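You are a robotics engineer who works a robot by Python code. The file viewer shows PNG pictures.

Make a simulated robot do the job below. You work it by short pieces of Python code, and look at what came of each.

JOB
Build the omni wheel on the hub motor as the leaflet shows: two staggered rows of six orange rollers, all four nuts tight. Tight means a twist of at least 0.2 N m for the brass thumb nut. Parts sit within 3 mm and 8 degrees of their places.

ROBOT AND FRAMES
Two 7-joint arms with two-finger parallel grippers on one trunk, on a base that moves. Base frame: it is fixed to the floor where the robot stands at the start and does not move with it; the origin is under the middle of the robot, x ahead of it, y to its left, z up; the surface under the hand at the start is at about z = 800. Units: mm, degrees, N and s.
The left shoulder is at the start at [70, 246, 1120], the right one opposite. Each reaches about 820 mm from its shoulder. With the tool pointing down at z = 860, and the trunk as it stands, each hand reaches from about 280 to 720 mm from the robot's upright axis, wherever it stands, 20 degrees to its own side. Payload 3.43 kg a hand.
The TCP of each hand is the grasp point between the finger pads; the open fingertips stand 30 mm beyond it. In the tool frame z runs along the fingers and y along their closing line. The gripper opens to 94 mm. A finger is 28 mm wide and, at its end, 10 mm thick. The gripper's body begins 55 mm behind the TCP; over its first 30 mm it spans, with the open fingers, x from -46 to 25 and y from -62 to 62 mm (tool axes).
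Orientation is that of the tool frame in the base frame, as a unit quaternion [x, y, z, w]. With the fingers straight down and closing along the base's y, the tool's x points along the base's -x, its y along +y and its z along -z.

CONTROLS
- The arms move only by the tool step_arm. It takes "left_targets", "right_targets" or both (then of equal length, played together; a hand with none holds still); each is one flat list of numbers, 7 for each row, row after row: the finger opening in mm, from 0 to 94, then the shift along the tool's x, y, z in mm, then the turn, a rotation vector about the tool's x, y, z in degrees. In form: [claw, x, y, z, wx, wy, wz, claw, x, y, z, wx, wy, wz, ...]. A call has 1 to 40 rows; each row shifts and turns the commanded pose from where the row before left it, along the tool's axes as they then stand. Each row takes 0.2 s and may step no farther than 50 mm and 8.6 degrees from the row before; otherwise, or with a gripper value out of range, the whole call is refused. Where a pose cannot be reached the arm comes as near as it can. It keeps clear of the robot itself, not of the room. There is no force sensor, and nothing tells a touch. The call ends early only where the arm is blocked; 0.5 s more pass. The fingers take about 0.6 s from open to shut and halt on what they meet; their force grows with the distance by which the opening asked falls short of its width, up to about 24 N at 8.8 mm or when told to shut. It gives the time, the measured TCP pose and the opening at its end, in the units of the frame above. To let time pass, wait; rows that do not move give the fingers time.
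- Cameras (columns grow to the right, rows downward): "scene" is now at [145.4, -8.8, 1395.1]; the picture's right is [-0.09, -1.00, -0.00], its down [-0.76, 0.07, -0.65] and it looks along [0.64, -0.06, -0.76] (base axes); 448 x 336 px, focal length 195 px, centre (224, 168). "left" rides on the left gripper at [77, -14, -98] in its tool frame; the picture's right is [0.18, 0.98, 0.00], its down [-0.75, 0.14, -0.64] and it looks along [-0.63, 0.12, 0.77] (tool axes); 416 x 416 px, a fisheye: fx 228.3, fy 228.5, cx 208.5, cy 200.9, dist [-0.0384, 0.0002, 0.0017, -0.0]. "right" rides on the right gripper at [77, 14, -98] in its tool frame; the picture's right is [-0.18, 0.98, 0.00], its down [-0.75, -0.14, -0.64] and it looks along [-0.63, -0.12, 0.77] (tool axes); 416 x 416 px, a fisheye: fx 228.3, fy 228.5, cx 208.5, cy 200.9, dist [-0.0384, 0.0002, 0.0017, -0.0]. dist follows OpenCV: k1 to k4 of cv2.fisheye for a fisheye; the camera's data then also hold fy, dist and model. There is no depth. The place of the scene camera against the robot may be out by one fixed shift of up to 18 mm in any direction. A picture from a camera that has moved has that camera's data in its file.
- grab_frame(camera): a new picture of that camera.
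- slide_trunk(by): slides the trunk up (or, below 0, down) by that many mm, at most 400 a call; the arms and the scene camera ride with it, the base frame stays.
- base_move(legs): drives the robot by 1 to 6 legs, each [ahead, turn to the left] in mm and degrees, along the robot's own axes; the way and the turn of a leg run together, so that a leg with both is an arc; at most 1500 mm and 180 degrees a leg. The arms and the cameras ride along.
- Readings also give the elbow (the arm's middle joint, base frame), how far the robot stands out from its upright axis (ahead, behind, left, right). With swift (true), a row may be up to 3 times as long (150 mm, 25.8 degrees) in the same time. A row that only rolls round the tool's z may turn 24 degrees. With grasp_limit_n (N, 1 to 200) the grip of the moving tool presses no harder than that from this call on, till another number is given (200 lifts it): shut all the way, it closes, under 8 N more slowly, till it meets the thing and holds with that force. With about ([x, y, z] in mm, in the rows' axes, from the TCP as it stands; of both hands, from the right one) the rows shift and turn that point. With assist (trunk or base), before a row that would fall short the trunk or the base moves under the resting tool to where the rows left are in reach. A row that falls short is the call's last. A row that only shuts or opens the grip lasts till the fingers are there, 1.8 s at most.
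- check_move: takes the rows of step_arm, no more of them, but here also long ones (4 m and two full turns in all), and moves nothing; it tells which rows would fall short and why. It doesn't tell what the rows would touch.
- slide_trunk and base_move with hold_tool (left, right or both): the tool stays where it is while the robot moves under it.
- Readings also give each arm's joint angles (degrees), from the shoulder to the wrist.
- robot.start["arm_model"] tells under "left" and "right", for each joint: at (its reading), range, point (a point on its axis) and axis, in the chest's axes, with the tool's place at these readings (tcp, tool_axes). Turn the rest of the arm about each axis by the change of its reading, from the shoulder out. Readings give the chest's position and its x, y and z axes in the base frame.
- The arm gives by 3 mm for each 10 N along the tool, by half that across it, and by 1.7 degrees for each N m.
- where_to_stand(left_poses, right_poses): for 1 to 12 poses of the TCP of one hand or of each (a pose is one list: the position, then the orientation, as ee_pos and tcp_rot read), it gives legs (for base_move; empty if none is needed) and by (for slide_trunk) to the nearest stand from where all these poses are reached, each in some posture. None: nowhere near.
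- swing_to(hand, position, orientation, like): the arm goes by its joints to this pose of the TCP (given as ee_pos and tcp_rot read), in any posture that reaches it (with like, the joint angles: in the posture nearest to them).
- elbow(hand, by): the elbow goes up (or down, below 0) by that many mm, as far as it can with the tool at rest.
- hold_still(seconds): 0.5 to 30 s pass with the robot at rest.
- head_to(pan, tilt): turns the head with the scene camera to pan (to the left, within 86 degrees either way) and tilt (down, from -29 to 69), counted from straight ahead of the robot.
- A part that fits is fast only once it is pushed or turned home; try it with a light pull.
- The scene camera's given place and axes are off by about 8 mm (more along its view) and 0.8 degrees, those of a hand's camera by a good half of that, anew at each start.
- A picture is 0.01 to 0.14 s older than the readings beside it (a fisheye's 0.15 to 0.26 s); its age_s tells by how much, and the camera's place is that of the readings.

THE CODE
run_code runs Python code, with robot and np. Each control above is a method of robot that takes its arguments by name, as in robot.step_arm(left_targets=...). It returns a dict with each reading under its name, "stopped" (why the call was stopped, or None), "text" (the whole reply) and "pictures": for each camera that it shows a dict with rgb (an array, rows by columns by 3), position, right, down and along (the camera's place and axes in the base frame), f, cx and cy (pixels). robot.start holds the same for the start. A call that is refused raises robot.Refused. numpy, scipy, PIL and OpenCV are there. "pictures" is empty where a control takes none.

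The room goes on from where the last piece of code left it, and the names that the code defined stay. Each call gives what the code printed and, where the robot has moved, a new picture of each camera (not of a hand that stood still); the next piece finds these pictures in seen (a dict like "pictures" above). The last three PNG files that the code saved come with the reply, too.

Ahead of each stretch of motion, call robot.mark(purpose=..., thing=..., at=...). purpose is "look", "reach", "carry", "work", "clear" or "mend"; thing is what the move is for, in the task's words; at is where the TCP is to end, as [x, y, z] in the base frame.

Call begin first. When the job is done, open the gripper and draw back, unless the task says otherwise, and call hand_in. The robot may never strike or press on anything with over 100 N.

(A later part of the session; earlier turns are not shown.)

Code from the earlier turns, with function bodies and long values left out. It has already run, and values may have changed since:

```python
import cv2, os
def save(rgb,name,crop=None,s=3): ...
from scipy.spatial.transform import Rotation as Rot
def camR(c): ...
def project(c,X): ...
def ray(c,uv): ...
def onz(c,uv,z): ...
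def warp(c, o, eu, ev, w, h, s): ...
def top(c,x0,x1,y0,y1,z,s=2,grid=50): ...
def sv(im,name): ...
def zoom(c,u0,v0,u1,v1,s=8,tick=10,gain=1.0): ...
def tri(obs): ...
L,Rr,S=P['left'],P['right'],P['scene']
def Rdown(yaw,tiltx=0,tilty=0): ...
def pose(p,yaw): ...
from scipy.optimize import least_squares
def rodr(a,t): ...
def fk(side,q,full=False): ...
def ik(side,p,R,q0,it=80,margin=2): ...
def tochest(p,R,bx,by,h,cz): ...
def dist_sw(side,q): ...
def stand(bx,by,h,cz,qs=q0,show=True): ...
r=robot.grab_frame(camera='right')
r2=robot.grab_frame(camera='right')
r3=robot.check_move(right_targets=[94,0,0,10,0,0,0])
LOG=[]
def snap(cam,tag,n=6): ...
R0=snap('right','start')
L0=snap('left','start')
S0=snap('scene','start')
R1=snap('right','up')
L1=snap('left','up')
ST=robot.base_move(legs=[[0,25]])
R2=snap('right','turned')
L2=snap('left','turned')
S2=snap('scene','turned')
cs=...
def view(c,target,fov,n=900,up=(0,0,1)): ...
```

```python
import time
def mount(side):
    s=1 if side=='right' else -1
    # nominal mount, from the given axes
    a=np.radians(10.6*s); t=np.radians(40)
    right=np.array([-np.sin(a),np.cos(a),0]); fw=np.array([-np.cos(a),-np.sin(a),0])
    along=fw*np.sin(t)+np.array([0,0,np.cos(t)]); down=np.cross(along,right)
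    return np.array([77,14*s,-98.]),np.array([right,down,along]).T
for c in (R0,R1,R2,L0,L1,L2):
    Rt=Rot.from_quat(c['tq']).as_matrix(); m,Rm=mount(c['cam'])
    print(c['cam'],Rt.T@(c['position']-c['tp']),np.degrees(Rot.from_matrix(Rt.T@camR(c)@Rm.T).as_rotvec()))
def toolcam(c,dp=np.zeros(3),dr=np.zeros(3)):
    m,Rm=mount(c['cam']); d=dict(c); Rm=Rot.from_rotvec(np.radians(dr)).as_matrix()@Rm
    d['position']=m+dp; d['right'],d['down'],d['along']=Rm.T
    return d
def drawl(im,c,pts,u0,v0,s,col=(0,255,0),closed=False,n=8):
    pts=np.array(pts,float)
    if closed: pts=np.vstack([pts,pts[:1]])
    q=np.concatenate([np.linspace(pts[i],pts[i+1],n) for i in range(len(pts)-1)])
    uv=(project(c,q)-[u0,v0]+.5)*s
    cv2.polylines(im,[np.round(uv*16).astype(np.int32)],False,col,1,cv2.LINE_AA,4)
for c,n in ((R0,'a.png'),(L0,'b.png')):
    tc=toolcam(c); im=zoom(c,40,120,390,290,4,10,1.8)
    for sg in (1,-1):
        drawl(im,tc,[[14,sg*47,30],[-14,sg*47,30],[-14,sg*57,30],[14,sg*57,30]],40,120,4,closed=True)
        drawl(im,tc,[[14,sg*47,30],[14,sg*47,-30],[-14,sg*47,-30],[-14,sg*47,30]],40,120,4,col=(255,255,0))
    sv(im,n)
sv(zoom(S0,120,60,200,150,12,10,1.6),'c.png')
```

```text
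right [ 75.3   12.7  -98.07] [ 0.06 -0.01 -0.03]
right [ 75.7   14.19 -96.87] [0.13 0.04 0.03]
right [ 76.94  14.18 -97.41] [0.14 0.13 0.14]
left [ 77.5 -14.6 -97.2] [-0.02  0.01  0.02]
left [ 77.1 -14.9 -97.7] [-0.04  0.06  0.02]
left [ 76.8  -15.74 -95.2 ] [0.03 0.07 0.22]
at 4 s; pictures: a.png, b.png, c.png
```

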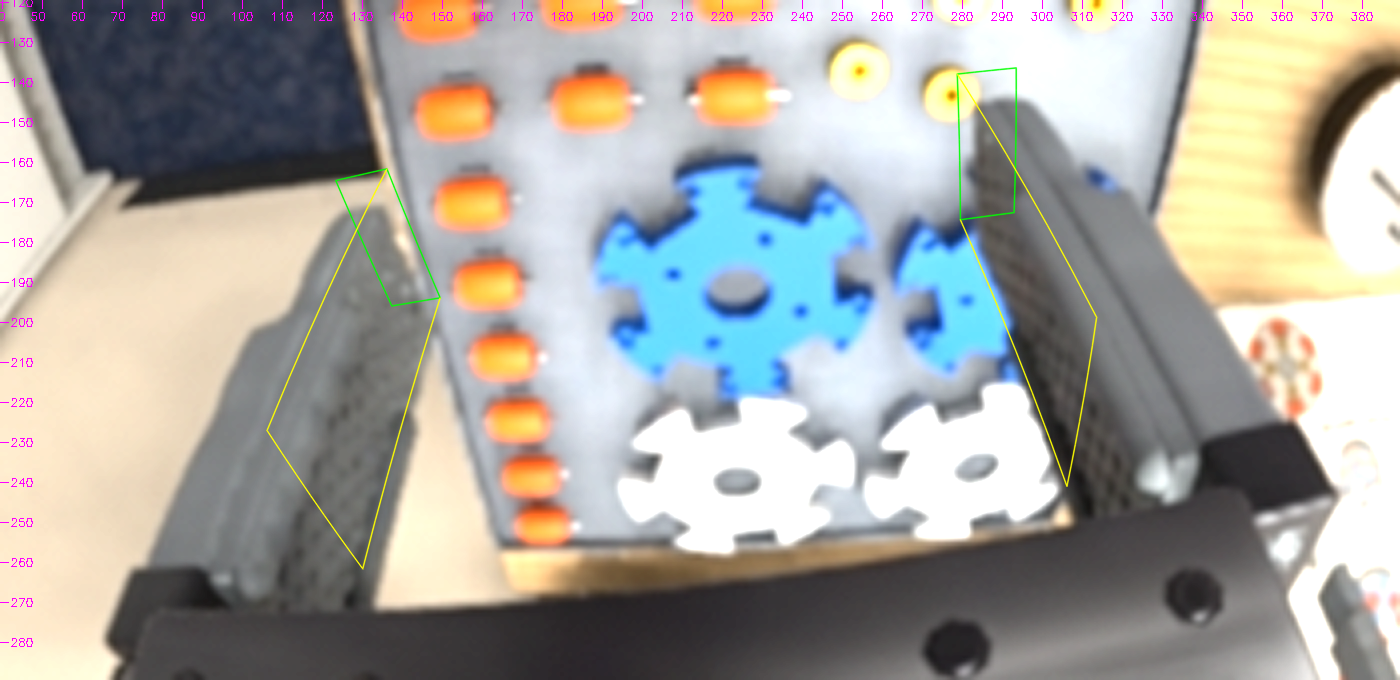

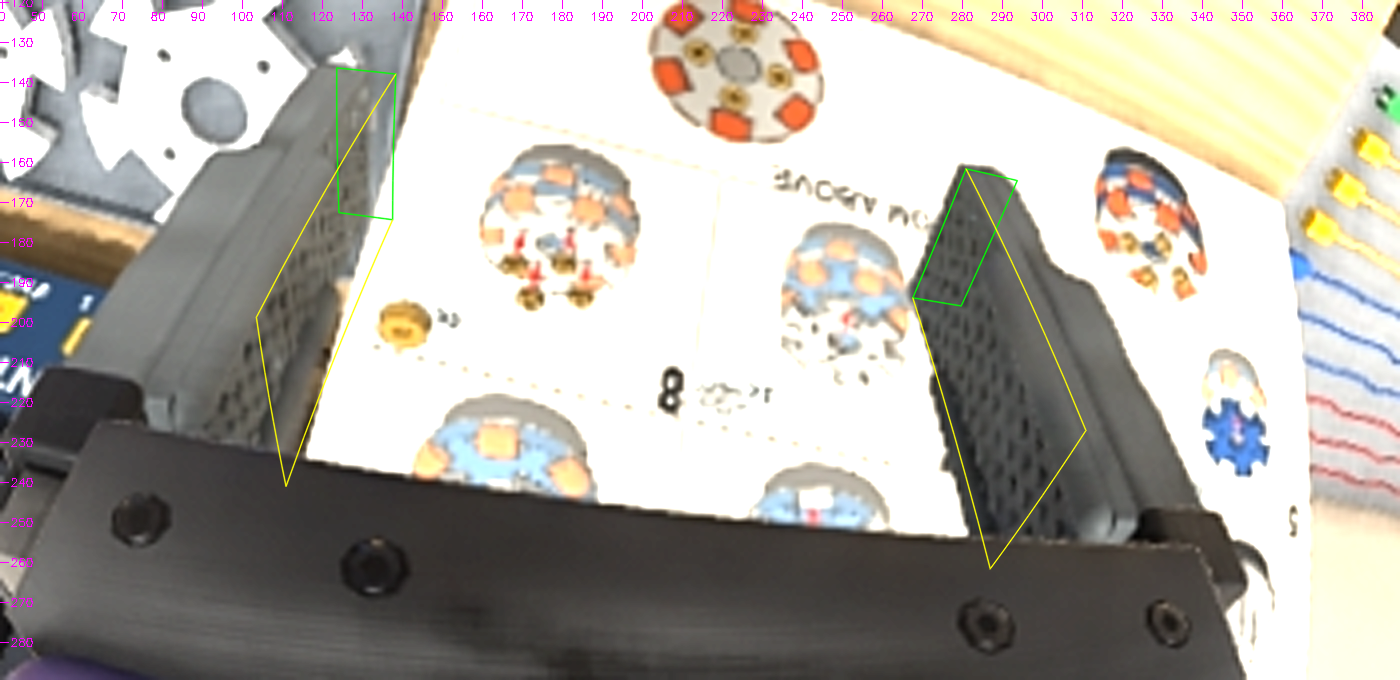

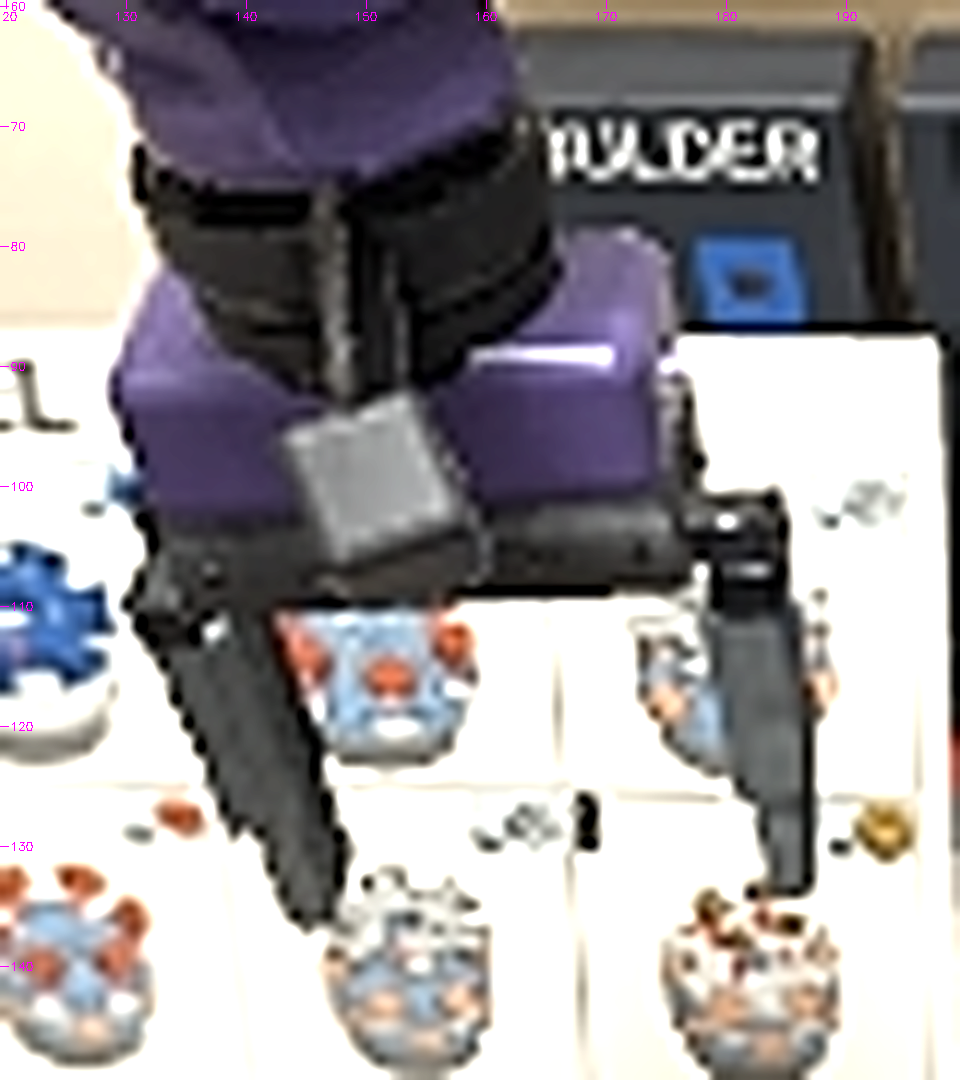

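```python
from scipy.ndimage import map_coordinates
from scipy.sparse import lil_matrix
def RZ(a): a=np.radians(a); return np.array([[np.cos(a),-np.sin(a),0],[np.sin(a),np.cos(a),0],[0,0,1]])
def RV(v): return Rot.from_rotvec(np.radians(v)).as_matrix()
def plate_pts(g,blue):
    Ro,w,rb,rc,rs,rh=g; X=[];N=[];K=[]
    for k in range(6):
        Rk=RZ(60*k)
        for a in np.linspace(19,41,5):
            n=RZ(60*k+a)[:,0]; X.append(Ro*n); N.append(n); K.append(0)
        for t in np.linspace(-14,14,5):
            X.append(Rk@[rb,t,0]); N.append(Rk[:,0]); K.append(1)
        for sg in (1,-1):
            for r in ((54,56.5) if blue else (54,58,62,66)):
                X.append(Rk@[r,sg*w,0]); N.append(-sg*Rk[:,1]); K.append(2)
    for a in range(0,360,15):
        n=RZ(a)[:,0]; X.append(rc*n); N.append(-n); K.append(3)
    for k in range(4):
        for a in range(0,360,45):
            n=RZ(a)[:,0]; X.append(rs*RZ(90*k)[:,0]+rh*n); N.append(-n); K.append(4)
    return np.array(X),np.array(N),np.array(K)
def profile(c,uv,n,ts):
    pts=uv[:,None,:]+ts[None,:,None]*n[:,None,:]
    return np.stack([map_coordinates(c['f32'][...,k],[pts[...,1],pts[...,0]],order=1,mode='nearest') for k in range(3)],-1)
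def imnormal(c,X,N,T=None):
    uv=project(c,X)
    if T is None: T=np.cross([0,0,1.],N)
    t=project(c,X+0.2*T)-uv; t/=np.linalg.norm(t,axis=1,keepdims=True)
    n=np.stack([-t[:,1],t[:,0]],1); m=project(c,X+0.2*N)-uv
    n*=np.sign((n*m).sum(1))[:,None]
    return uv,n
def findedge(c,uv,n,rng=3,minc=12):
    # strongest colour step along the normal, near the guess
    ts=np.arange(-rng-2,rng+2.01,0.25); pr=profile(c,uv,n,ts)
    g=np.linalg.norm(pr[:,6:]-pr[:,:-6],axis=-1); tg=ts[3:-3]
    wgt=np.exp(-0.5*(tg/(rng*1.0))**2)*(np.abs(tg)<=rng)
    i=np.argmax(g*wgt,1); off=np.zeros(len(uv)); st=np.zeros(len(uv))
    for j in range(len(uv)):
        k=i[j]
        while k>0 and g[j,k-1]>g[j,k]: k-=1
        while k<len(tg)-1 and g[j,k+1]>g[j,k]: k+=1
        if k<3 or k>len(tg)-4: continue
        lo,hi=max(0,k-4),min(len(tg),k+5); ww=np.maximum(g[j,lo:hi]-0.65*g[j,k],0)
        off[j]=(ww*tg[lo:hi]).sum()/max(ww.sum(),1e-6); st[j]=g[j,k]
    return off,(st>minc)&(np.abs(off)<=rng)
HE={'right':np.zeros(6),'left':np.zeros(6)}
def handmask(c,opening=None,pad=3):
    he=HE[c['cam']]; tc=toolcam(c,he[:3],he[3:]); o=(c['open'] if opening is None else opening)/2
    m=np.zeros((416,416),np.uint8)
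    def hull(pts):
        uv=project(tc,np.array(pts,float)); cv2.fillConvexPoly(m,cv2.convexHull(np.round(uv).astype(np.int32)),1)
    for sg in (1,-1):
        hull([[x,sg*y,z] for x in (-15,0,15) for y in (o-1,o+13) for z in (30,20,8)])
        hull([[x,sg*y,z] for x in (-16,0,16) for y in (o-2,o+21) for z in (9,-10,-30,-55)])
    poly=[[60,272],[250,258],[385,232],[416,416],[0,416]] if c['cam']=='right' else [[25,215],[160,238],[350,255],[416,416],[0,416]]
    cv2.fillPoly(m,[np.array(poly,np.int32)],1)
    U,V=np.meshgrid(np.arange(416),np.arange(416)); m[np.hypot(U-c['cx'],V-c['cy'])>240]=1
    m[:2]=1;m[:,:2]=1;m[:,-2:]=1
    return cv2.dilate(m,np.ones((2*pad+1,2*pad+1),np.uint8))
def vis(mask,uv):
    u=np.round(uv[:,0]).astype(int); v=np.round(uv[:,1]).astype(int)
    ok=(u>=0)&(u<mask.shape[1])&(v>=0)&(v<mask.shape[0]); ok[ok]&=mask[v[ok],u[ok]]==0
    return ok
def toolprior(c):
    m,Rm=mount(c['cam']); Rc=camR(c)@Rm.T
    R=Rot.concatenate([Rot.from_matrix(Rc),Rot.from_quat(c['tq'])]).mean().as_matrix()
    return 0.5*(c['position']-R@m+c['tp']),R
def mkcam(c,p,R,he):
    m,Rm=mount(c['cam']); d={k:c[k] for k in ('f','fy','cx','cy','dist','model','f32','rgb','cam','open')}
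    d['position']=p+R@(m+he[:3]); d['right'],d['down'],d['along']=(R@RV(he[3:])@Rm).T
    return d
def cam_of(c,d=None,he=None):
    if 'pr' not in c: c['pr']=toolprior(c)
    p,R=c['pr']; d=c.get('d',np.zeros(6)) if d is None else d
    return mkcam(c,p+d[:3],RV(d[3:])@R,HE[c['cam']] if he is None else he)
OBJ={'B1':np.array([537,-48,838,100.3]),'B2':np.array([514.5,-203,838,149.7]),'W1':np.array([686,-67,835.5,131.]),'W2':np.array([666,-224,835.5,4.3]),'hub':np.array([490.6,212.7,852,79.5])}
G=np.array([73.5,19.5,50,17,35,3.75]); HG=np.array([68.5,35,60.])
def overlay(c,cc,box,s=5,objs=None):
    im=zoom(c,*box,s,20)
    for k,o in (objs or OBJ).items():
        if k=='hub':
            X=np.array([RZ(a)[:,0]*HG[0] for a in range(0,360,5)]+[RZ(90*j)[:,0]*HG[1]+[0,0,z] for j in range(4) for z in np.linspace(0,HG[2],7)])
        else: X=plate_pts(G,k[0]=='B')[0]
        for u in (project(cc,X@RZ(o[3]).T+o[:3])-box[:2]+.5)*s:
            if np.abs(u).max()<5000: cv2.circle(im,tuple(np.round(u*16).astype(int)),20,(255,0,0),-1,cv2.LINE_AA,4)
    return im
sv(overlay(R2,cam_of(R2),(60,20,350,240),4),'a.png'); sv(overlay(L1,cam_of(L1),(0,0,330,200),4),'b.png'); sv(overlay(R1,cam_of(R1),(120,60,416,260),4),'c.png')
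```

```text
at 4 s; pictures: a.png, b.png, c.png
```

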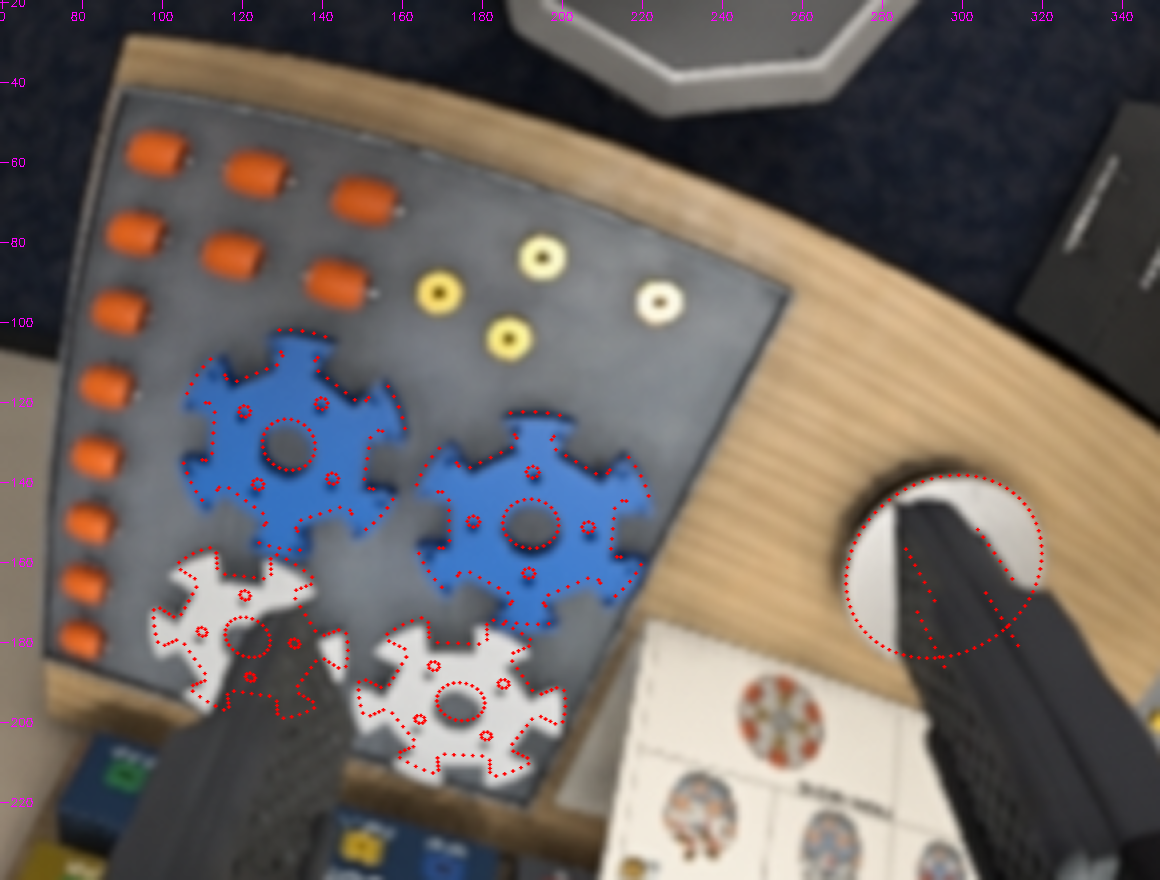

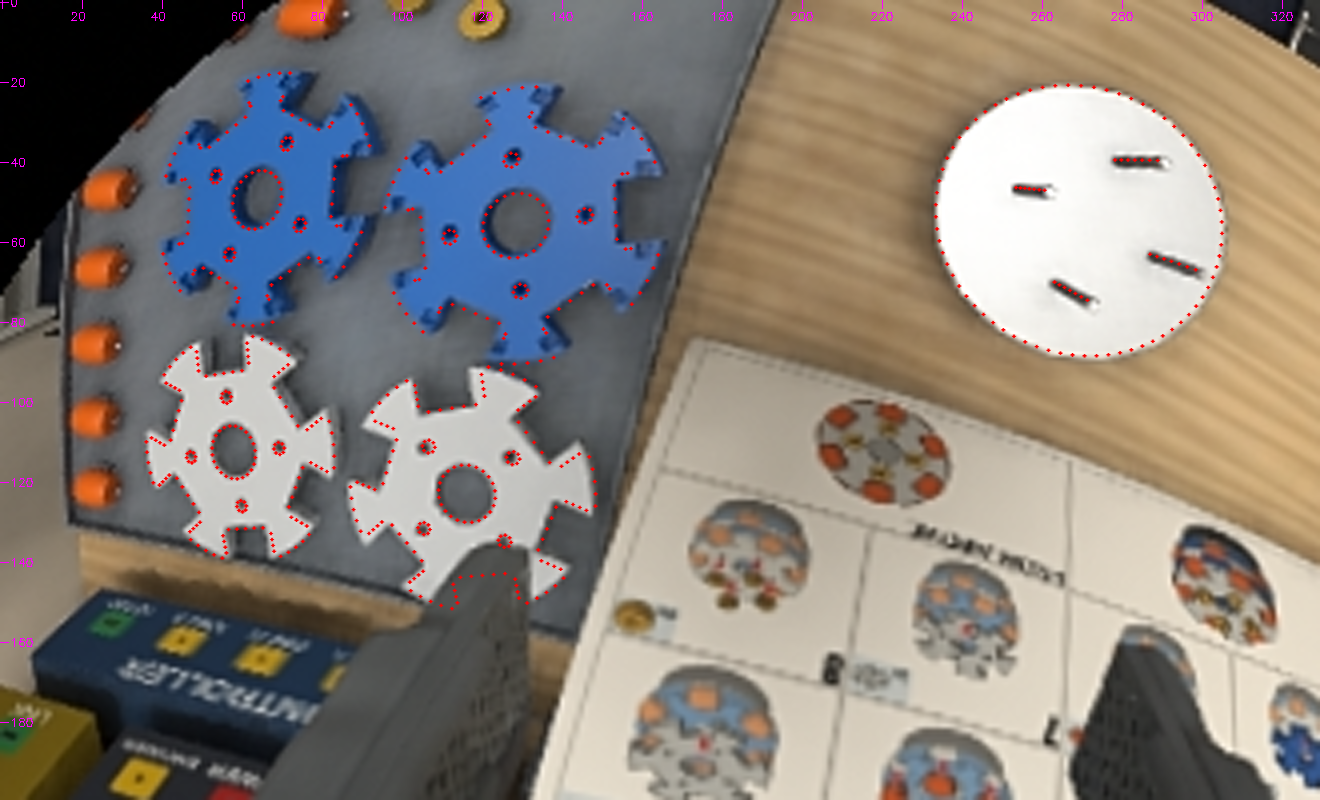

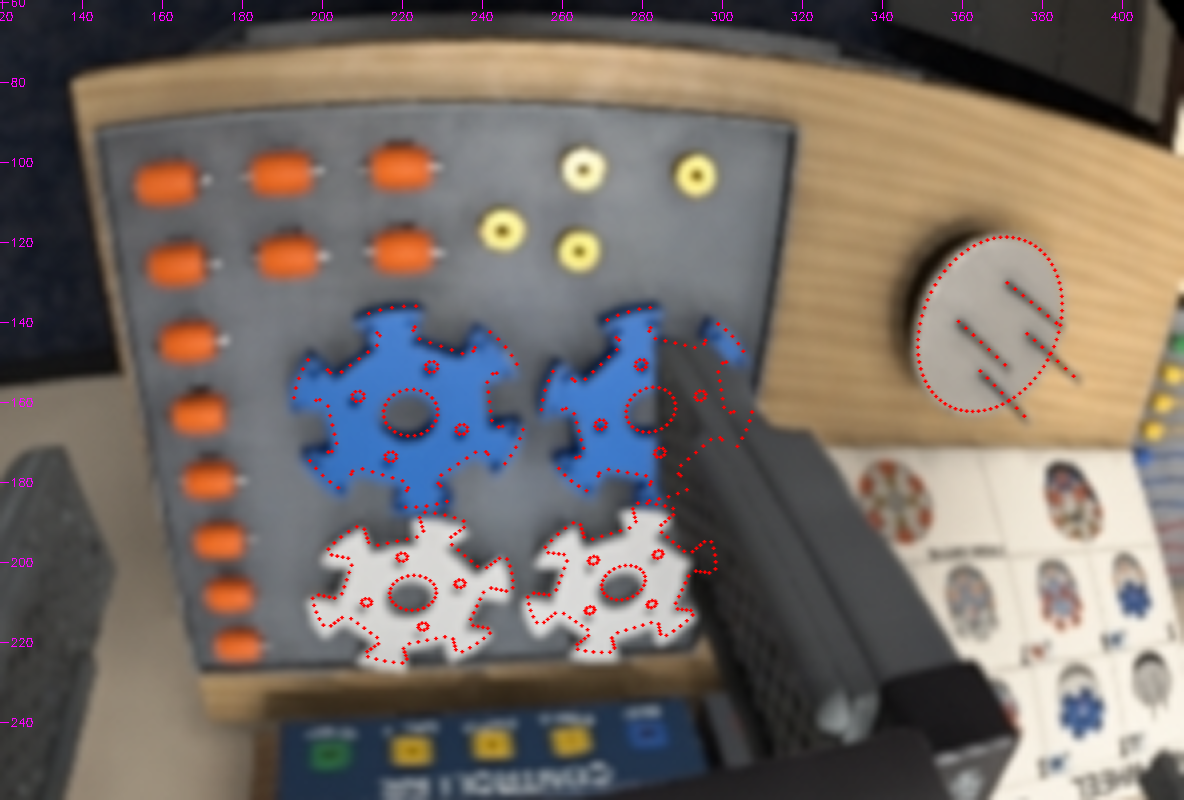

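```python
def edge1(c,uv,n,wt,rng=3,minc=12,half=3):
    # falling step of the channel mix wt along the normal
    ts=np.arange(-rng-2.5,rng+2.51,0.25); pr=profile(c,uv,n,ts)@np.array(wt,float)
    g=pr[:,:-2*half]-pr[:,2*half:]; tg=ts[half:-half]
    wgt=np.exp(-0.5*(tg/rng)**2)*(np.abs(tg)<=rng)
    i=np.argmax(g*wgt,1); off=np.zeros(len(uv)); st=np.zeros(len(uv))
    for j in range(len(uv)):
        k=i[j]
        while k>0 and g[j,k-1]>g[j,k]: k-=1
        while k<len(tg)-1 and g[j,k+1]>g[j,k]: k+=1
        if k<3 or k>len(tg)-4 or g[j,k]<=0: continue
        lo,hi=max(0,k-6),min(len(tg),k+7); ww=np.maximum(g[j,lo:hi]-0.6*g[j,k],0)
        off[j]=(ww*tg[lo:hi]).sum()/max(ww.sum(),1e-6); st[j]=g[j,k]
    return off,(st>minc)&(np.abs(off)<=rng)
WB=(-0.31,0,1); WW=(0.2,0.3,0.5)
GEO={'B':np.array([73.5,19.5,50,17,35,3.75]),'W':np.array([73.5,18,50,17,35,3.75]),'h':np.array([68.5,35.])}
def model(kind,g):
    if kind in 'BW': return plate_pts(g,kind=='B')
    A=np.radians(np.arange(0,360,6)); N=np.stack([np.cos(A),np.sin(A),0*A],1)
    S_=np.array([RZ(90*j)[:,0]*g[1]+[0,0,z] for j in range(4) for z in (8,16,24,32,40,48)])
    return np.vstack([N*g[0],S_]),np.vstack([N,np.zeros_like(S_)]),np.r_[np.zeros(len(N),int),np.full(len(S_),9)]
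_lin={}
def modelX(kind,g):
    if kind not in _lin:
        n=len(g); _lin[kind]=(model(kind,np.zeros(n))[0],np.array([model(kind,np.eye(n)[i])[0]-model(kind,np.zeros(n))[0] for i in range(n)]))+model(kind,g)[1:]
    X0,D,N,K=_lin[kind]
    return X0+np.tensordot(g,D,1),N,K
def measure(cc,mask,kind,p,R,rng=3,sel=None):
    X,N,K=modelX(kind,GEO[kind]); Xw=X@R.T+p; Nw=N@R.T
    idx=np.where(K!=9)[0]
    uv,n=imnormal(cc,Xw[idx],Nw[idx],np.cross(R[:,2],Nw[idx]))
    off,ok=edge1(cc,uv,n,WB if kind=='B' else WW if kind=='W' else (-0.3,0,1),rng)
    ok&=vis(mask,uv)
    if kind!='h':
        hs=np.linalg.norm(project(cc,p+R@[3.75,0,0])-project(cc,p))+np.linalg.norm(project(cc,p+R@[0,3.75,0])-project(cc,p))
        if hs<5: ok&=K[idx]!=4
    out=[(idx[ok],(uv+off[:,None]*n)[ok],n[ok],np.ones(ok.sum()))]
    if kind=='h':
        idx=np.where(K==9)[0]; uv=project(cc,Xw[idx]); t=project(cc,Xw[idx]+R[:,2])-uv; ln=np.linalg.norm(t,axis=1); t/=ln[:,None]; n=np.stack([-t[:,1],t[:,0]],1)
        rad=3*cc['f']/np.linalg.norm(Xw[idx]-cc['position'],axis=1)
        o1,k1=edge1(cc,uv+n*rad[:,None],n,(-.3,-.3,-.4),rng,8); o2,k2=edge1(cc,uv-n*rad[:,None],-n,(-.3,-.3,-.4),rng,8)
        ok=k1&k2&vis(mask,uv)&(np.abs(o1+o2)<2.2)&(ln*8>rad*0.8)
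        out.append((idx[ok],(uv+((o1-o2)/2)[:,None]*n)[ok],n[ok],np.zeros(ok.sum())))
    return [np.concatenate([o[i] for o in out]) for i in range(4)]
BIAS={}
def bundle(pics,rng=2.5,verbose=True,freegeo=True):
    # pics: list of (picture, [object names])
    obs=[]
    for i,(c,names) in enumerate(pics):
        cc=cam_of(c); mk=handmask(c)
        if 'xmask' in c: mk=mk|c['xmask']
        for k in names:
            o=OBJ[k]; m=measure(cc,mk,k[0],o[:3],RZ(o[3]),rng)
            if len(m[0])>10: obs.append((i,k,m))
    names=sorted({k for _,k,_ in obs}); bk=sorted({(pics[i][0]['cam'],k[0]) for i,k,_ in obs})
    blocks={}; x0=[]
    def add(key,v): blocks[key]=slice(len(x0),len(x0)+len(v)); x0.extend(v)
    for s in HE: add(('he',s),HE[s])
    for k in names: add(('o',k),OBJ[k])
    for k in GEO: add(('g',k),GEO[k])
    for k in bk: add(('b',k),[BIAS.get(k,0.)])
    for i,(c,_) in enumerate(pics): add(('d',i),c.get('d',np.zeros(6)))
    x0=np.array(x0,float); G0={k:v.copy() for k,v in GEO.items()}
    def res(x,split=False):
        cams=[cam_of(c,x[blocks['d',i]],x[blocks['he',c['cam']]]) for i,(c,_) in enumerate(pics)]
        MX={k:modelX(k,x[blocks['g',k]])[0] for k in GEO}; r=[]
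        for i,k,(idx,uv,n,bw) in obs:
            o=x[blocks['o',k]]
            e=((project(cams[i],MX[k[0]][idx]@RZ(o[3]).T+o[:3])-uv)*n).sum(1)+bw*x[blocks['b',(pics[i][0]['cam'],k[0])]][0]
            r.append(e)
        if split: return r
        e=np.concatenate(r); e=np.sign(e)*np.sqrt(2*0.09*np.log1p(e**2/(2*0.09))*1.0)/0.6
        pri=[x[blocks['he',s]]/[2.7,2.7,2.7,.3,.3,.3] for s in HE]+[x[blocks['d',i]]/[.6,.6,.6,.08,.08,.08] for i in range(len(pics))]+[x[blocks['b',k]]/0.3 for k in bk]+[(x[blocks['g',k]]-G0[k])/(3 if freegeo else 0.01) for k in GEO]
        pri.append([(x[blocks['g','B']][4]-x[blocks['g','h']][1])/0.02,(x[blocks['g','W']][4]-x[blocks['g','h']][1])/0.02,(x[blocks['g','W']][0]-x[blocks['g','B']][0])/0.1])
        return np.concatenate([e]+pri)
    s=least_squares(res,x0,x_scale=1.0,max_nfev=25); x=s.x
    sd=np.sqrt(np.diag(np.linalg.inv(s.jac.T@s.jac)))
    for key,sl in blocks.items():
        if key[0]=='he': HE[key[1]]=x[sl].copy()
        if key[0]=='o': OBJ[key[1]]=x[sl].copy()
        if key[0]=='g': GEO[key[1]]=x[sl].copy()
        if key[0]=='b': BIAS[key[1]]=x[sl][0]
        if key[0]=='d': pics[key[1]][0]['d']=x[sl].copy()
        if verbose: print(key,x[sl],'+-',sd[sl])
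    if verbose: print([(i,k,len(e),round(float(np.median(np.abs(e))*1.48),2)) for (i,k,_),e in zip(obs,res(x,True))])
ALL=['B1','B2','W1','W2','hub']
PICS=[(c,ALL) for c in (R0,R1,R2,L0,L1,L2)]
t=time.time(); bundle(PICS,3,False); bundle(PICS,2,False); bundle(PICS,1.5); print(time.time()-t)
```

```text
('he', 'right') [-0.94 -0.32  1.05 -0.37  0.55  0.23] +- [1.5  1.5  1.99 0.11 0.12 0.18]
('he', 'left') [-1.38  3.05 -1.05  0.03 -0.    0.09] +- [1.93 1.78 1.99 0.1  0.12 0.18]
('o', 'B1') [537.09 -45.69 834.72  98.71] +- [2.05 1.79 2.62 0.23]
('o', 'B2') [ 514.43 -203.34  834.18  149.69] +- [2.08 1.94 2.65 0.24]
('o', 'W1') [690.86 -68.09 829.9  132.79] +- [2.58 2.17 2.69 0.22]
('o', 'W2') [ 669.05 -226.04  829.31    3.74] +- [2.61 2.33 2.72 0.22]
('o', 'hub') [492.91 219.11 843.75  79.24] +- [2.03 1.87 2.57 0.37]
('g', 'B') [74.13 17.12 49.72 18.1  35.76  3.75] +- [0.37 0.23 0.3  0.24 0.23 3.  ]
('g', 'W') [74.12 16.9  49.87 17.86 35.76  3.75] +- [0.37 0.24 0.32 0.27 0.23 3.  ]
('g', 'h') [70.22 35.76] +- [0.47 0.23]
('b', ('left', 'B')) [0.08] +- [0.1]
('b', ('left', 'W')) [0.02] +- [0.08]
('b', ('left', 'h')) [0.07] +- [0.21]
('b', ('right', 'B')) [0.27] +- [0.08]
('b', ('right', 'W')) [0.29] +- [0.07]
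('b', ('right', 'h')) [0.35] +- [0.13]
('d', 0) [-0.06 -0.27  0.18  0.    0.01 -0.02] +- [0.48 0.49 0.51 0.06 0.07 0.06]
('d', 1) [ 0.14  0.12 -0.26 -0.    0.04  0.01] +- [0.48 0.5  0.51 0.06 0.06 0.06]
('d', 2) [-0.09  0.11  0.03  0.02  0.01 -0.01] +- [0.52 0.54 0.53 0.07 0.07 0.06]
('d', 3) [ 0.34 -0.09  0.33 -0.01 -0.01  0.03] +- [0.46 0.45 0.49 0.06 0.07 0.05]
('d', 4) [-0.06  0.06 -0.39  0.01 -0.02  0.03] +- [0.46 0.46 0.47 0.06 0.07 0.05]
('d', 5) [-0.27  0.08  0.11 -0.02  0.03 -0.07] +- [0.52 0.53 0.54 0.07 0.07 0.06]
[(0, 'B1', 24, 0.16), (0, 'B2', 108, 0.17), (0, 'W1', 71, 0.15), (0, 'W2', 129, 0.16), (0, 'hub', 72, 0.26), (1, 'B1', 30, 0.12), (1, 'B2', 108, 0.15), (1, 'W1', 93, 0.11), (1, 'W2', 132, 0.15), (1, 'hub', 81, 0.18), (2, 'B1', 108, 0.17), (2, 'B2', 107, 0.14), (2, 'W1', 122, 0.13), (2, 'W2', 26, 0.12), (2, 'hub', 14, 0.28), (3, 'B1', 108, 0.12), (3, 'B2', 66, 0.18), (3, 'W1', 58, 0.13), (3, 'W2', 132, 0.13), (3, 'hub', 79, 0.15), (4, 'B1', 108, 0.11), (4, 'B2', 108, 0.12), (4, 'W1', 94, 0.12), (4, 'W2', 132, 0.11), (4, 'hub', 72, 0.11), (5, 'B1', 58, 0.08), (5, 'W1', 108, 0.16), (5, 'hub', 72, 0.15)]
17.87665343284607
at 4 s; pictures: none, as the robot has not moved
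```

```python
cL=cam_of(L0)
def wallprofile(cc,k,kinds=(0,1,3)):
    o=OBJ[k]; X,N,K=modelX(k[0],GEO[k[0]]); Xw=X@RZ(o[3]).T+o[:3]; Nw=N@RZ(o[3]).T
    d=cc['position']-Xw; d[:,2]=0; d/=np.linalg.norm(d,axis=1,keepdims=True)
    ok=((d*Nw).sum(1)>0.8)&np.isin(K,kinds)&vis(handmask(cc),project(cc,Xw))&vis(handmask(cc),project(cc,Xw-[0,0,30]))
    zs=np.arange(-3,34,1.5); out=[]
    for z in zs:
        uv=project(cc,Xw[ok]-[0,0,z]); out.append([np.median(map_coordinates(cc['f32'][...,j],[uv[:,1],uv[:,0]],order=1)) for j in (0,2)])
    print(k,ok.sum()); print(' '.join('%.1f:%d/%d'%(z,*o) for z,o in zip(zs,out)))
for k in ('B1','B2','W2'): wallprofile(cL,k)
def sweep(c1,c2,x0,x1,y0,y1,zs):
    out=[]
    for z in zs:
        a=top(c1,x0,x1,y0,y1,z,1,0).astype(np.float32).mean(2); b=top(c2,x0,x1,y0,y1,z,1,0).astype(np.float32).mean(2)
        a=cv2.GaussianBlur(a,(0,0),2)-cv2.GaussianBlur(a,(0,0),8); b=cv2.GaussianBlur(b,(0,0),2)-cv2.GaussianBlur(b,(0,0),8)
        out.append(np.corrcoef(a.ravel(),b.ravel())[0,1])
    return ' '.join('%d:%.2f'%(z,o) for z,o in zip(zs,out))
print('table',sweep(cam_of(L1),cam_of(R1),385,570,70,115,range(780,830,3)))
print('nuts',sweep(cam_of(R2),cam_of(R0),350,410,-150,10,range(800,850,3)))
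print('rollers',sweep(cam_of(R2),cam_of(R0),325,440,-345,-160,range(800,850,3)))
c0,c1,c2,cl0,cl1=[cam_of(c) for c in (R0,R1,R2,L0,L1)]
for a,b in [((313.6,120.3),(224.2,94.7)),((279.9,118.2),(195,83.6)),((277.5,143.2),(186.6,104)),((254.4,137.2),(169.2,92.4))]: print('nut',tri([(c0,a),(c2,b)]))
o=OBJ['hub']
for uv in [(285.7,50.9),(324.5,42.7),(334.7,82.1),(298.7,91.3)]:
    best=min(((np.linalg.norm(project(cl0,o[:3]+RZ(o[3]+90*j)[:,0]*GEO['h'][1]+[0,0,z])-uv),j,z) for j in range(4) for z in np.arange(50,80,.25))); print(best)
sv(top(c0,300,760,-400,70,820,2.5),'a.png'); sv(top(c2,300,760,-400,70,820,2.5),'b.png'); sv(top(cl1,400,760,-400,70,820,2.5),'c.png')
```

```text
B1 13
-3.0:65/178 -1.5:62/161 0.0:50/140 1.5:37/117 3.0:26/101 4.5:21/86 6.0:19/77 7.5:20/72 9.0:21/67 10.5:24/64 12.0:26/65 13.5:34/65 15.0:43/70 16.5:56/75 18.0:67/83 19.5:72/86 21.0:74/86 22.5:76/85 24.0:77/86 25.5:78/85 27.0:79/86 28.5:80/87 30.0:80/88 31.5:80/88 33.0:80/89
B2 13
-3.0:54/180 -1.5:52/166 0.0:35/136 1.5:23/110 3.0:15/97 4.5:17/89 6.0:19/86 7.5:20/84 9.0:20/81 10.5:20/77 12.0:22/73 13.5:24/69 15.0:30/65 16.5:28/62 18.0:29/53 19.5:35/54 21.0:41/56 22.5:52/63 24.0:65/76 25.5:70/81 27.0:74/84 28.5:78/88 30.0:80/91 31.5:81/94 33.0:82/95
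W2 16
-3.0:202/200 -1.5:186/184 0.0:153/150 1.5:122/121 3.0:97/95 4.5:91/92 6.0:93/95 7.5:93/94 9.0:84/86 10.5:77/78 12.0:61/65 13.5:50/53 15.0:48/52 16.5:53/56 18.0:71/73 19.5:79/84 21.0:83/89 22.5:88/95 24.0:90/96 25.5:93/99 27.0:93/99 28.5:97/103 30.0:99/106 31.5:102/108 33.0:116/122
table 780:0.02 783:0.02 786:0.03 789:0.05 792:0.08 795:0.13 798:0.19 801:0.22 804:0.22 807:0.16 810:0.08 813:-0.01 816:-0.10 819:-0.16 822:-0.18 825:-0.17 828:-0.13
nuts 800:-0.12 803:-0.06 806:0.04 809:0.19 812:0.36 815:0.54 818:0.71 821:0.83 824:0.89 827:0.90 830:0.84 833:0.72 836:0.58 839:0.42 842:0.28 845:0.16 848:0.07
rollers 800:0.37 803:0.43 806:0.49 809:0.56 812:0.62 815:0.67 818:0.71 821:0.73 824:0.74 827:0.74 830:0.73 833:0.69 836:0.63 839:0.56 842:0.49 845:0.43 848:0.36
nut (array([380.25,  -9.01, 827.52]), [array([ 0., -0.]), array([-0.,  0.])])
nut (array([370.55, -77.27, 826.68]), [array([ 0. , -0.1]), array([-0.,  0.])])
nut (array([421.82, -84.65, 826.14]), [array([-0. ,  0.1]), array([ 0.1, -0. ])])
nut (array([ 402.02, -128.68,  827.73]), [array([ 0. , -0.1]), array([-0.1,  0. ])])
(np.float64(0.061165872796875236), 2, np.float64(68.25))
(np.float64(0.030923145944854485), 1, np.float64(68.0))
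(np.float64(0.058553117805194406), 0, np.float64(67.5))
(np.float64(0.26595202467202084), 3, np.float64(67.5))
at 4 s; pictures: a.png, b.png, c.png
```

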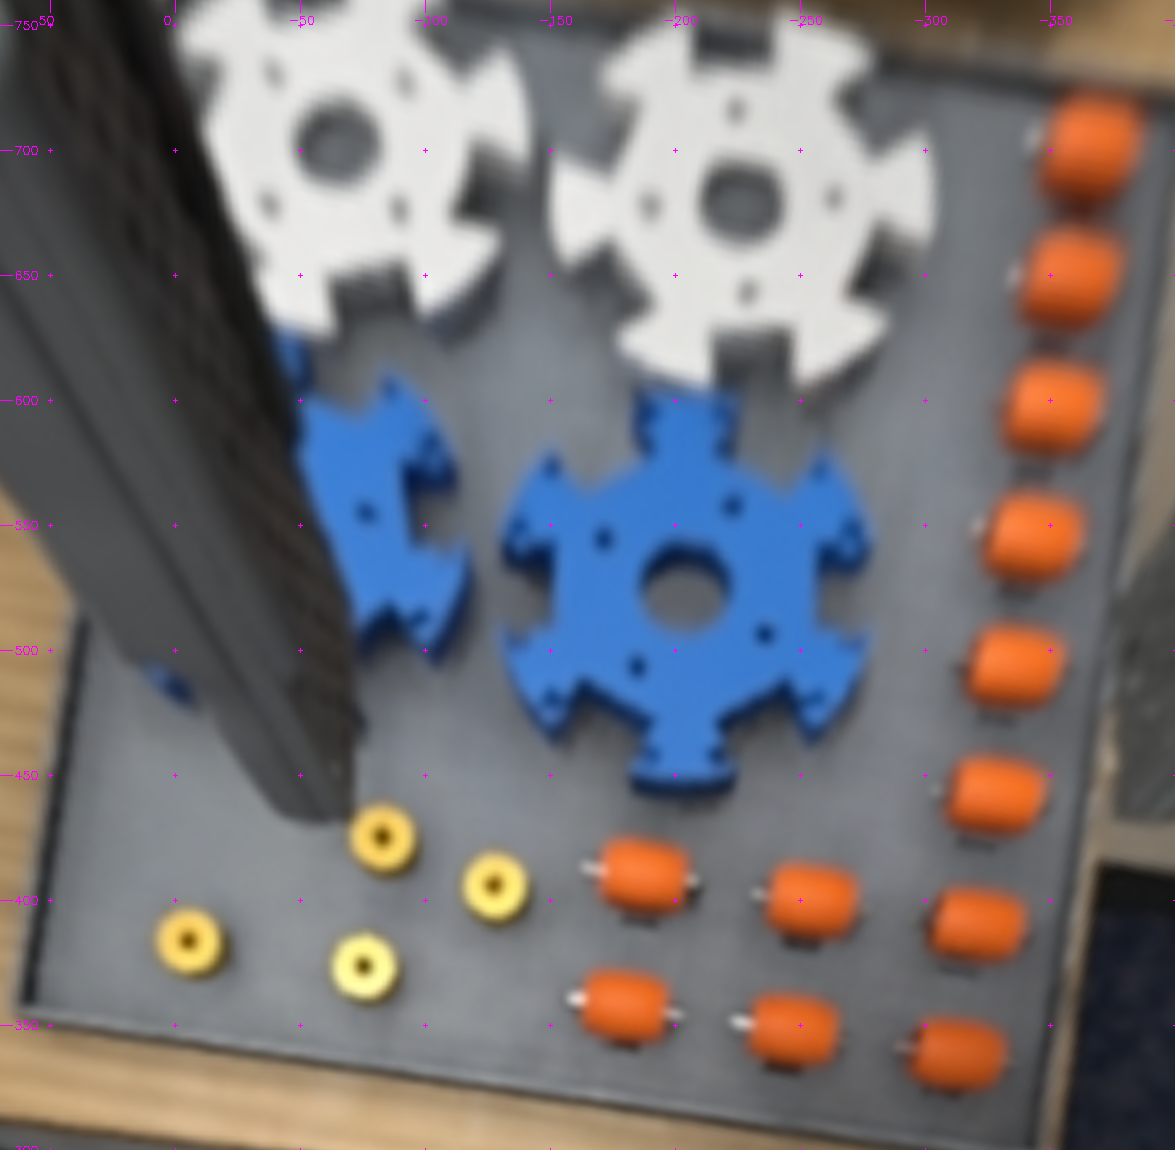

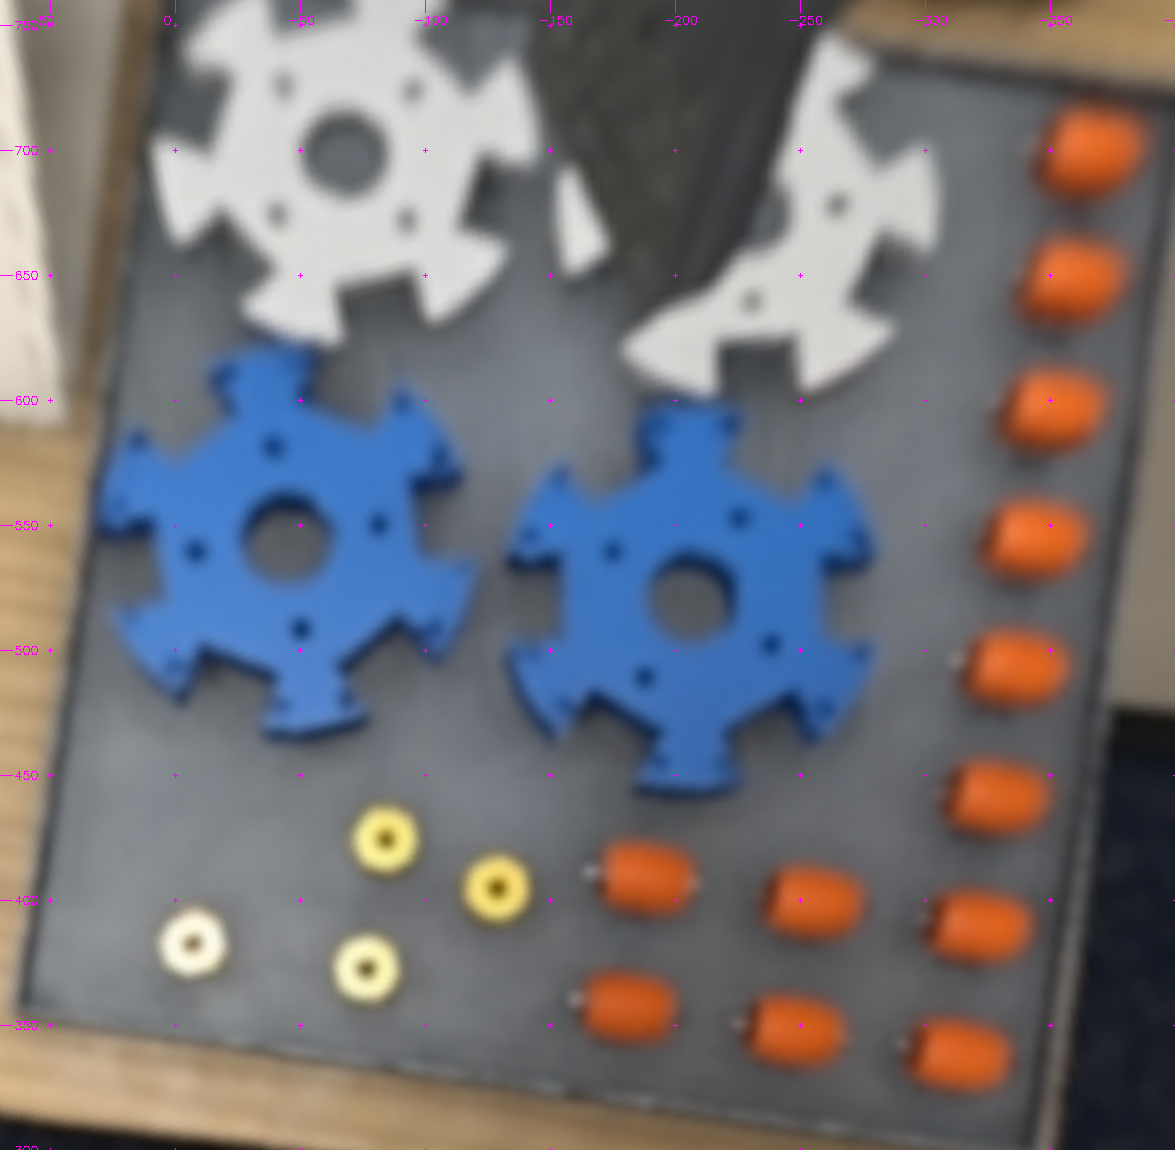

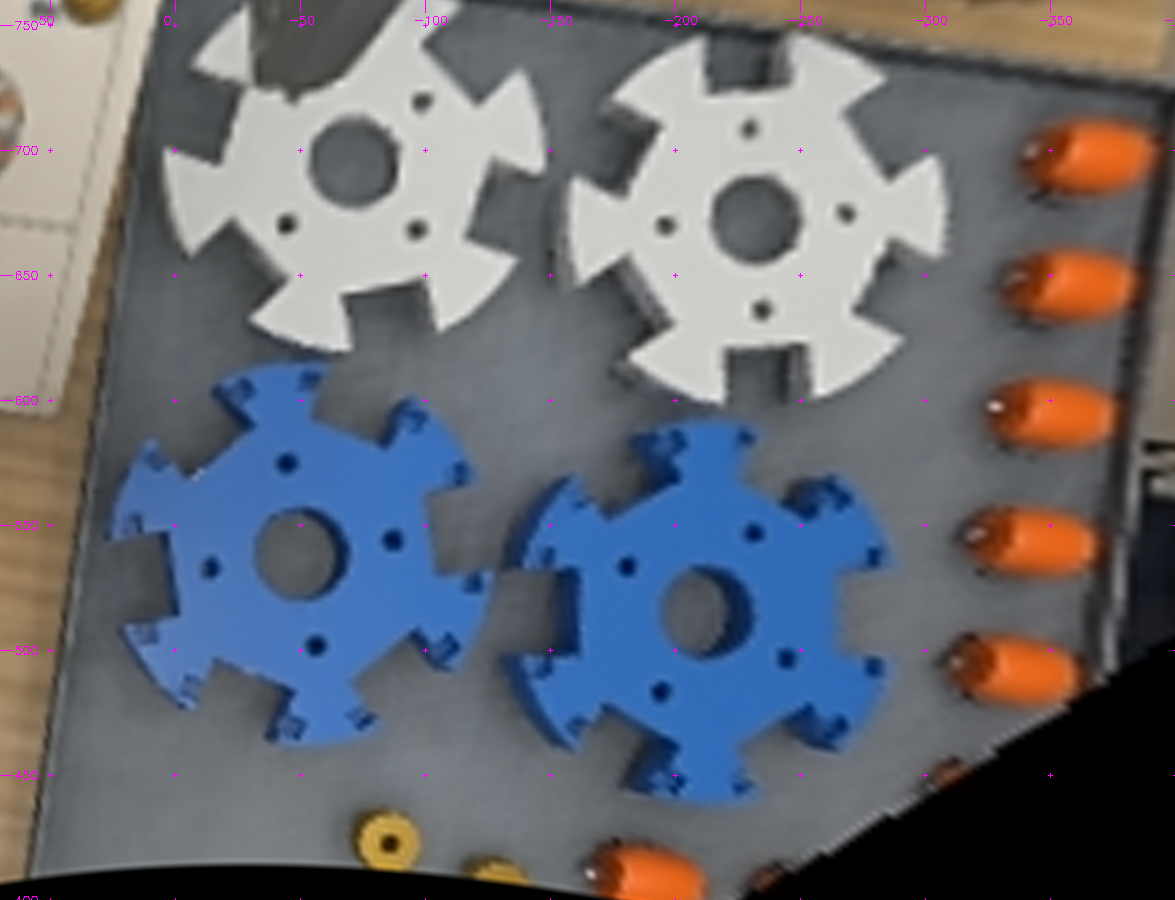

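```python
def truepose(c):
    p,R=c['pr']; d=c.get('d',np.zeros(6)); return p+d[:3],RV(d[3:])@R
CMD={'right':[truepose(R2)[0],Rdown(25.0)],'left':[truepose(L2)[0],Rdown(25.0)]}
OPEN={'right':94.,'left':94.}
def yawof(R):
    M=R.as_matrix() if isinstance(R,Rot) else R
    return np.degrees(np.arctan2(-M[0,1]-M[1,0],M[1,1]-M[0,0]))
def path(side,wps,acc=14.):
    """wps: (position, Rot or None, opening or None, mm per row, corner radius); gives poses row by row"""
    p0,R0_=CMD[side]; K=[(np.array(p0,float),R0_,OPEN[side],None,0)]
    for w in wps:
        K.append((np.array(w[0],float),K[-1][1] if w[1] is None else w[1],K[-1][2] if w[2] is None else w[2],w[3],w[4] if len(w)>4 else 0))
    n=len(K)-1; M=60; u=np.linspace(0,n,n*M+1); seg=np.minimum(u.astype(int),n-1); f=u-seg
    Pk=np.array([k[0] for k in K]); Pp=Pk[seg]+(Pk[seg+1]-Pk[seg])*f[:,None]
    ln=np.linalg.norm(np.diff(Pk,axis=0),axis=1)
    for i in range(1,n):
        r=K[i][4]
        if r>0 and ln[i-1]>1e-3 and ln[i]>1e-3:
            a=min(r/ln[i-1],0.5); b=min(r/ln[i],0.5); A=Pk[i]+(Pk[i-1]-Pk[i])*a; B=Pk[i]+(Pk[i+1]-Pk[i])*b
            m=(u>=i-a)&(u<=i+b); t=np.where(u[m]<i,0.5*(u[m]-(i-a))/a,0.5+0.5*(u[m]-i)/b)[:,None]
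            Pp[m]=(1-t)**2*A+2*t*(1-t)*Pk[i]+t**2*B
    rv=np.array([(K[i][1].inv()*K[i+1][1]).as_rotvec() for i in range(n)])
    Ok=np.array([k[2] for k in K]); vk=np.array([K[i+1][3] for i in range(n)],float)
    dl=np.linalg.norm(np.diff(Pp,axis=0),axis=1); da=np.degrees(np.linalg.norm(rv,axis=1))[seg[:-1]]/M
    ds=np.maximum(np.maximum(dl,da*48/8.3),1e-4); s=np.r_[0,np.cumsum(ds)]
    v=np.minimum(np.r_[vk[seg[:-1]],vk[-1]],48.); v[0]=v[-1]=min(2.5,v.min())
    for i in range(1,len(v)): v[i]=min(v[i],np.sqrt(v[i-1]**2+2*acc*ds[i-1]))
    for i in range(len(v)-2,-1,-1): v[i]=min(v[i],np.sqrt(v[i+1]**2+2*acc*ds[i]))
    T=np.r_[0,np.cumsum(ds*2/(v[1:]+v[:-1]))]; N=max(1,int(np.ceil(T[-1]-0.02)))
    uu=np.interp(np.linspace(0,T[-1],N+1)[1:],T,u); out=[]
    for x in uu:
        i=min(int(x),n-1); ff=x-i
        out.append((np.array([np.interp(x,u,Pp[:,j]) for j in range(3)]),K[i][1]*Rot.from_rotvec(rv[i]*ff),Ok[i]+(Ok[i+1]-Ok[i])*ff))
    return out
def rows(side,ps):
    p,R=CMD[side]; out=[]
    for q,Q,o in ps:
        out+=[float(np.clip(o,0,94))]+R.inv().apply(q-p).tolist()+np.degrees((R.inv()*Q).as_rotvec()).tolist(); p,R=q,Q
    return out
def check(side,ps):
    r=rows(side,ps[:40]); return len(ps),robot.check_move(**{side+'_targets':r})['text']
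def play(side,ps,quiet=False,**kw):
    global ST
    for i in range(0,len(ps),40):
        part=ps[i:i+40]; ST=robot.step_arm(**{side+'_targets':rows(side,part)},**kw)
        CMD[side]=[part[-1][0].copy(),part[-1][1]]; OPEN[side]=part[-1][2]
        if ST['stopped']: print('STOPPED',ST['stopped'],ST['text']); raise RuntimeError('stopped')
    if not quiet: report(side)
def report(side):
    p=np.array(ST[side+'_ee_pos']); R=Rot.from_quat(ST[side+'_tcp_rot'])
    print(side,'t',ST['clock'],'cmd',CMD[side][0],'read-cmd',p-CMD[side][0],np.degrees((R*CMD[side][1].inv()).as_rotvec()),'open',ST[side+'_opening'],'q',ST[side+'_joint angles'],'chest z',ST['chest position'][2])
# left hand: out of the way, its camera on the hub
C=np.array([405,465,1080.]); d=np.array([493,219,880.])-C; d/=np.linalg.norm(d)
xh=np.cross(d,[0,0,1.]); xh/=np.linalg.norm(xh); xh*=np.sign(-xh[0]); a=np.radians(12)
zt=d*np.cos(a)+xh*np.sin(a); xt=xh*np.cos(a)-d*np.sin(a); RL=Rot.from_matrix(np.array([xt,np.cross(zt,xt),zt]).T)
PL=C-RL.apply([77,-14,-98]); print(PL,RL.as_matrix())
for pt in ([0,-57,30],[0,57,30],[-46,-62,-55],[-46,62,-55],[0,0,-190]): q=PL+RL.apply(pt); print(q,np.hypot(*(q[:2]-[493,219])))
psL=path('left',[(PL,RL,None,40)]); print(check('left',psL))
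def gripB(o,ang,depth=12.5):
    u=RZ(ang)[:,0]; return o[:3]+u*30.6+[0,0,30-depth]
g=gripB(OBJ['B1'],OBJ['B1'][3]-180); yw=OBJ['B1'][3]-90; print(g,yw)
psR=path('right',[(g+[0,0,70],Rdown(yw),52,48)]); print(check('right',psR))
```

```text
[ 483.78  407.88 1000.88] [[-0.98 -0.2   0.07]
 [-0.17  0.57 -0.8 ]
 [ 0.13 -0.79 -0.59]]
[ 497.43  351.22 1028.31] 132.29080538495106
[474.09 416.46 937.79] 198.36581595945555
[ 537.78  424.47 1077.  ] 210.2970910865551
[512.39 495.44 978.54] 277.1225772398553
[ 471.27  560.14 1113.85] 341.8267285685281
(11, 'every row is in reach')
[541.73 -75.93 852.22] 8.7131786475356
(11, 'every row is in reach')
at 4 s; pictures: scene
```

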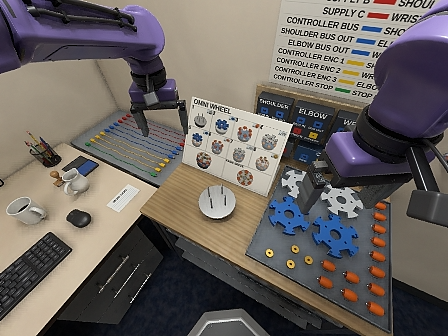

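```python
C=np.array([392,495,1085.]); d=np.array([493,219,880.])-C; d/=np.linalg.norm(d)
xh=np.cross(d,[0,0,1.]); xh/=np.linalg.norm(xh); xh*=np.sign(-xh[0]); a=np.radians(10)
zt=d*np.cos(a)+xh*np.sin(a); xt=xh*np.cos(a)-d*np.sin(a); RL=Rot.from_matrix(np.array([xt,np.cross(zt,xt),zt]).T)
PL=C-RL.apply([77,-14,-98]); print(PL)
for pt in ([0,-57,30],[0,57,30],[-46,-62,-55],[-46,62,-55],[0,0,-190]): q=PL+RL.apply(pt); print(q,np.hypot(*(q[:2]-[493,219])))
psL=path('left',[(PL,RL,None,40)]); psR=path('right',[(g+[0,0,70],Rdown(yw),52,48)])
n=max(len(psL),len(psR)); psL+=[psL[-1]]*(n-len(psL)); psR+=[psR[-1]]*(n-len(psR))
ck=robot.check_move(left_targets=rows('left',psL),right_targets=rows('right',psR))['text']; print(ck)
if ck=='every row is in reach':
    robot.mark(purpose='reach',thing='first blue plate',at=(g+[0,0,70]).tolist())
    ST=robot.step_arm(left_targets=rows('left',psL),right_targets=rows('right',psR)); print(ST['stopped'])
    for s_,ps in (('left',psL),('right',psR)): CMD[s_]=[ps[-1][0].copy(),ps[-1][1]]; OPEN[s_]=ps[-1][2]; report(s_)
    R3=snap('right','overB1'); L3=snap('left','parked'); S3=snap('scene','overB1')
    sv(overlay(R3,cam_of(R3),(0,0,416,300),3),'a.png'); sv(overlay(L3,cam_of(L3),(80,0,330,200),5),'b.png')
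```

```text
[ 475.45  438.1  1010.65]
[ 490.09  382.93 1040.5 ] 163.95396916814153
[467.68 444.17 947.  ] 226.594133228296
[ 526.13  459.21 1087.92] 242.47969241713034
[501.76 525.82 986.22] 306.94923156303486
[ 453.69  593.56 1117.7 ] 376.6141435836428
every row is in reach
None
left t 7.6 cmd [ 475.45  438.1  1010.65] read-cmd [-0.65  1.8  -0.95] [-0.02  0.07  0.05] open 93.8 q [93.9, 21.9, 37.6, 35.8, 43.6, -107.1, 13.2] chest z 1238.1
right t 7.6 cmd [541.73 -75.93 922.22] read-cmd [-0.23 -0.87  1.78] [-0.11 -0.01  0.12] open 52.3 q [111.8, 58.5, 43.2, 109.3, 72.5, 70.7, -137.9] chest z 1238.1
at 8 s; pictures: scene, right, left, a.png, b.png
```

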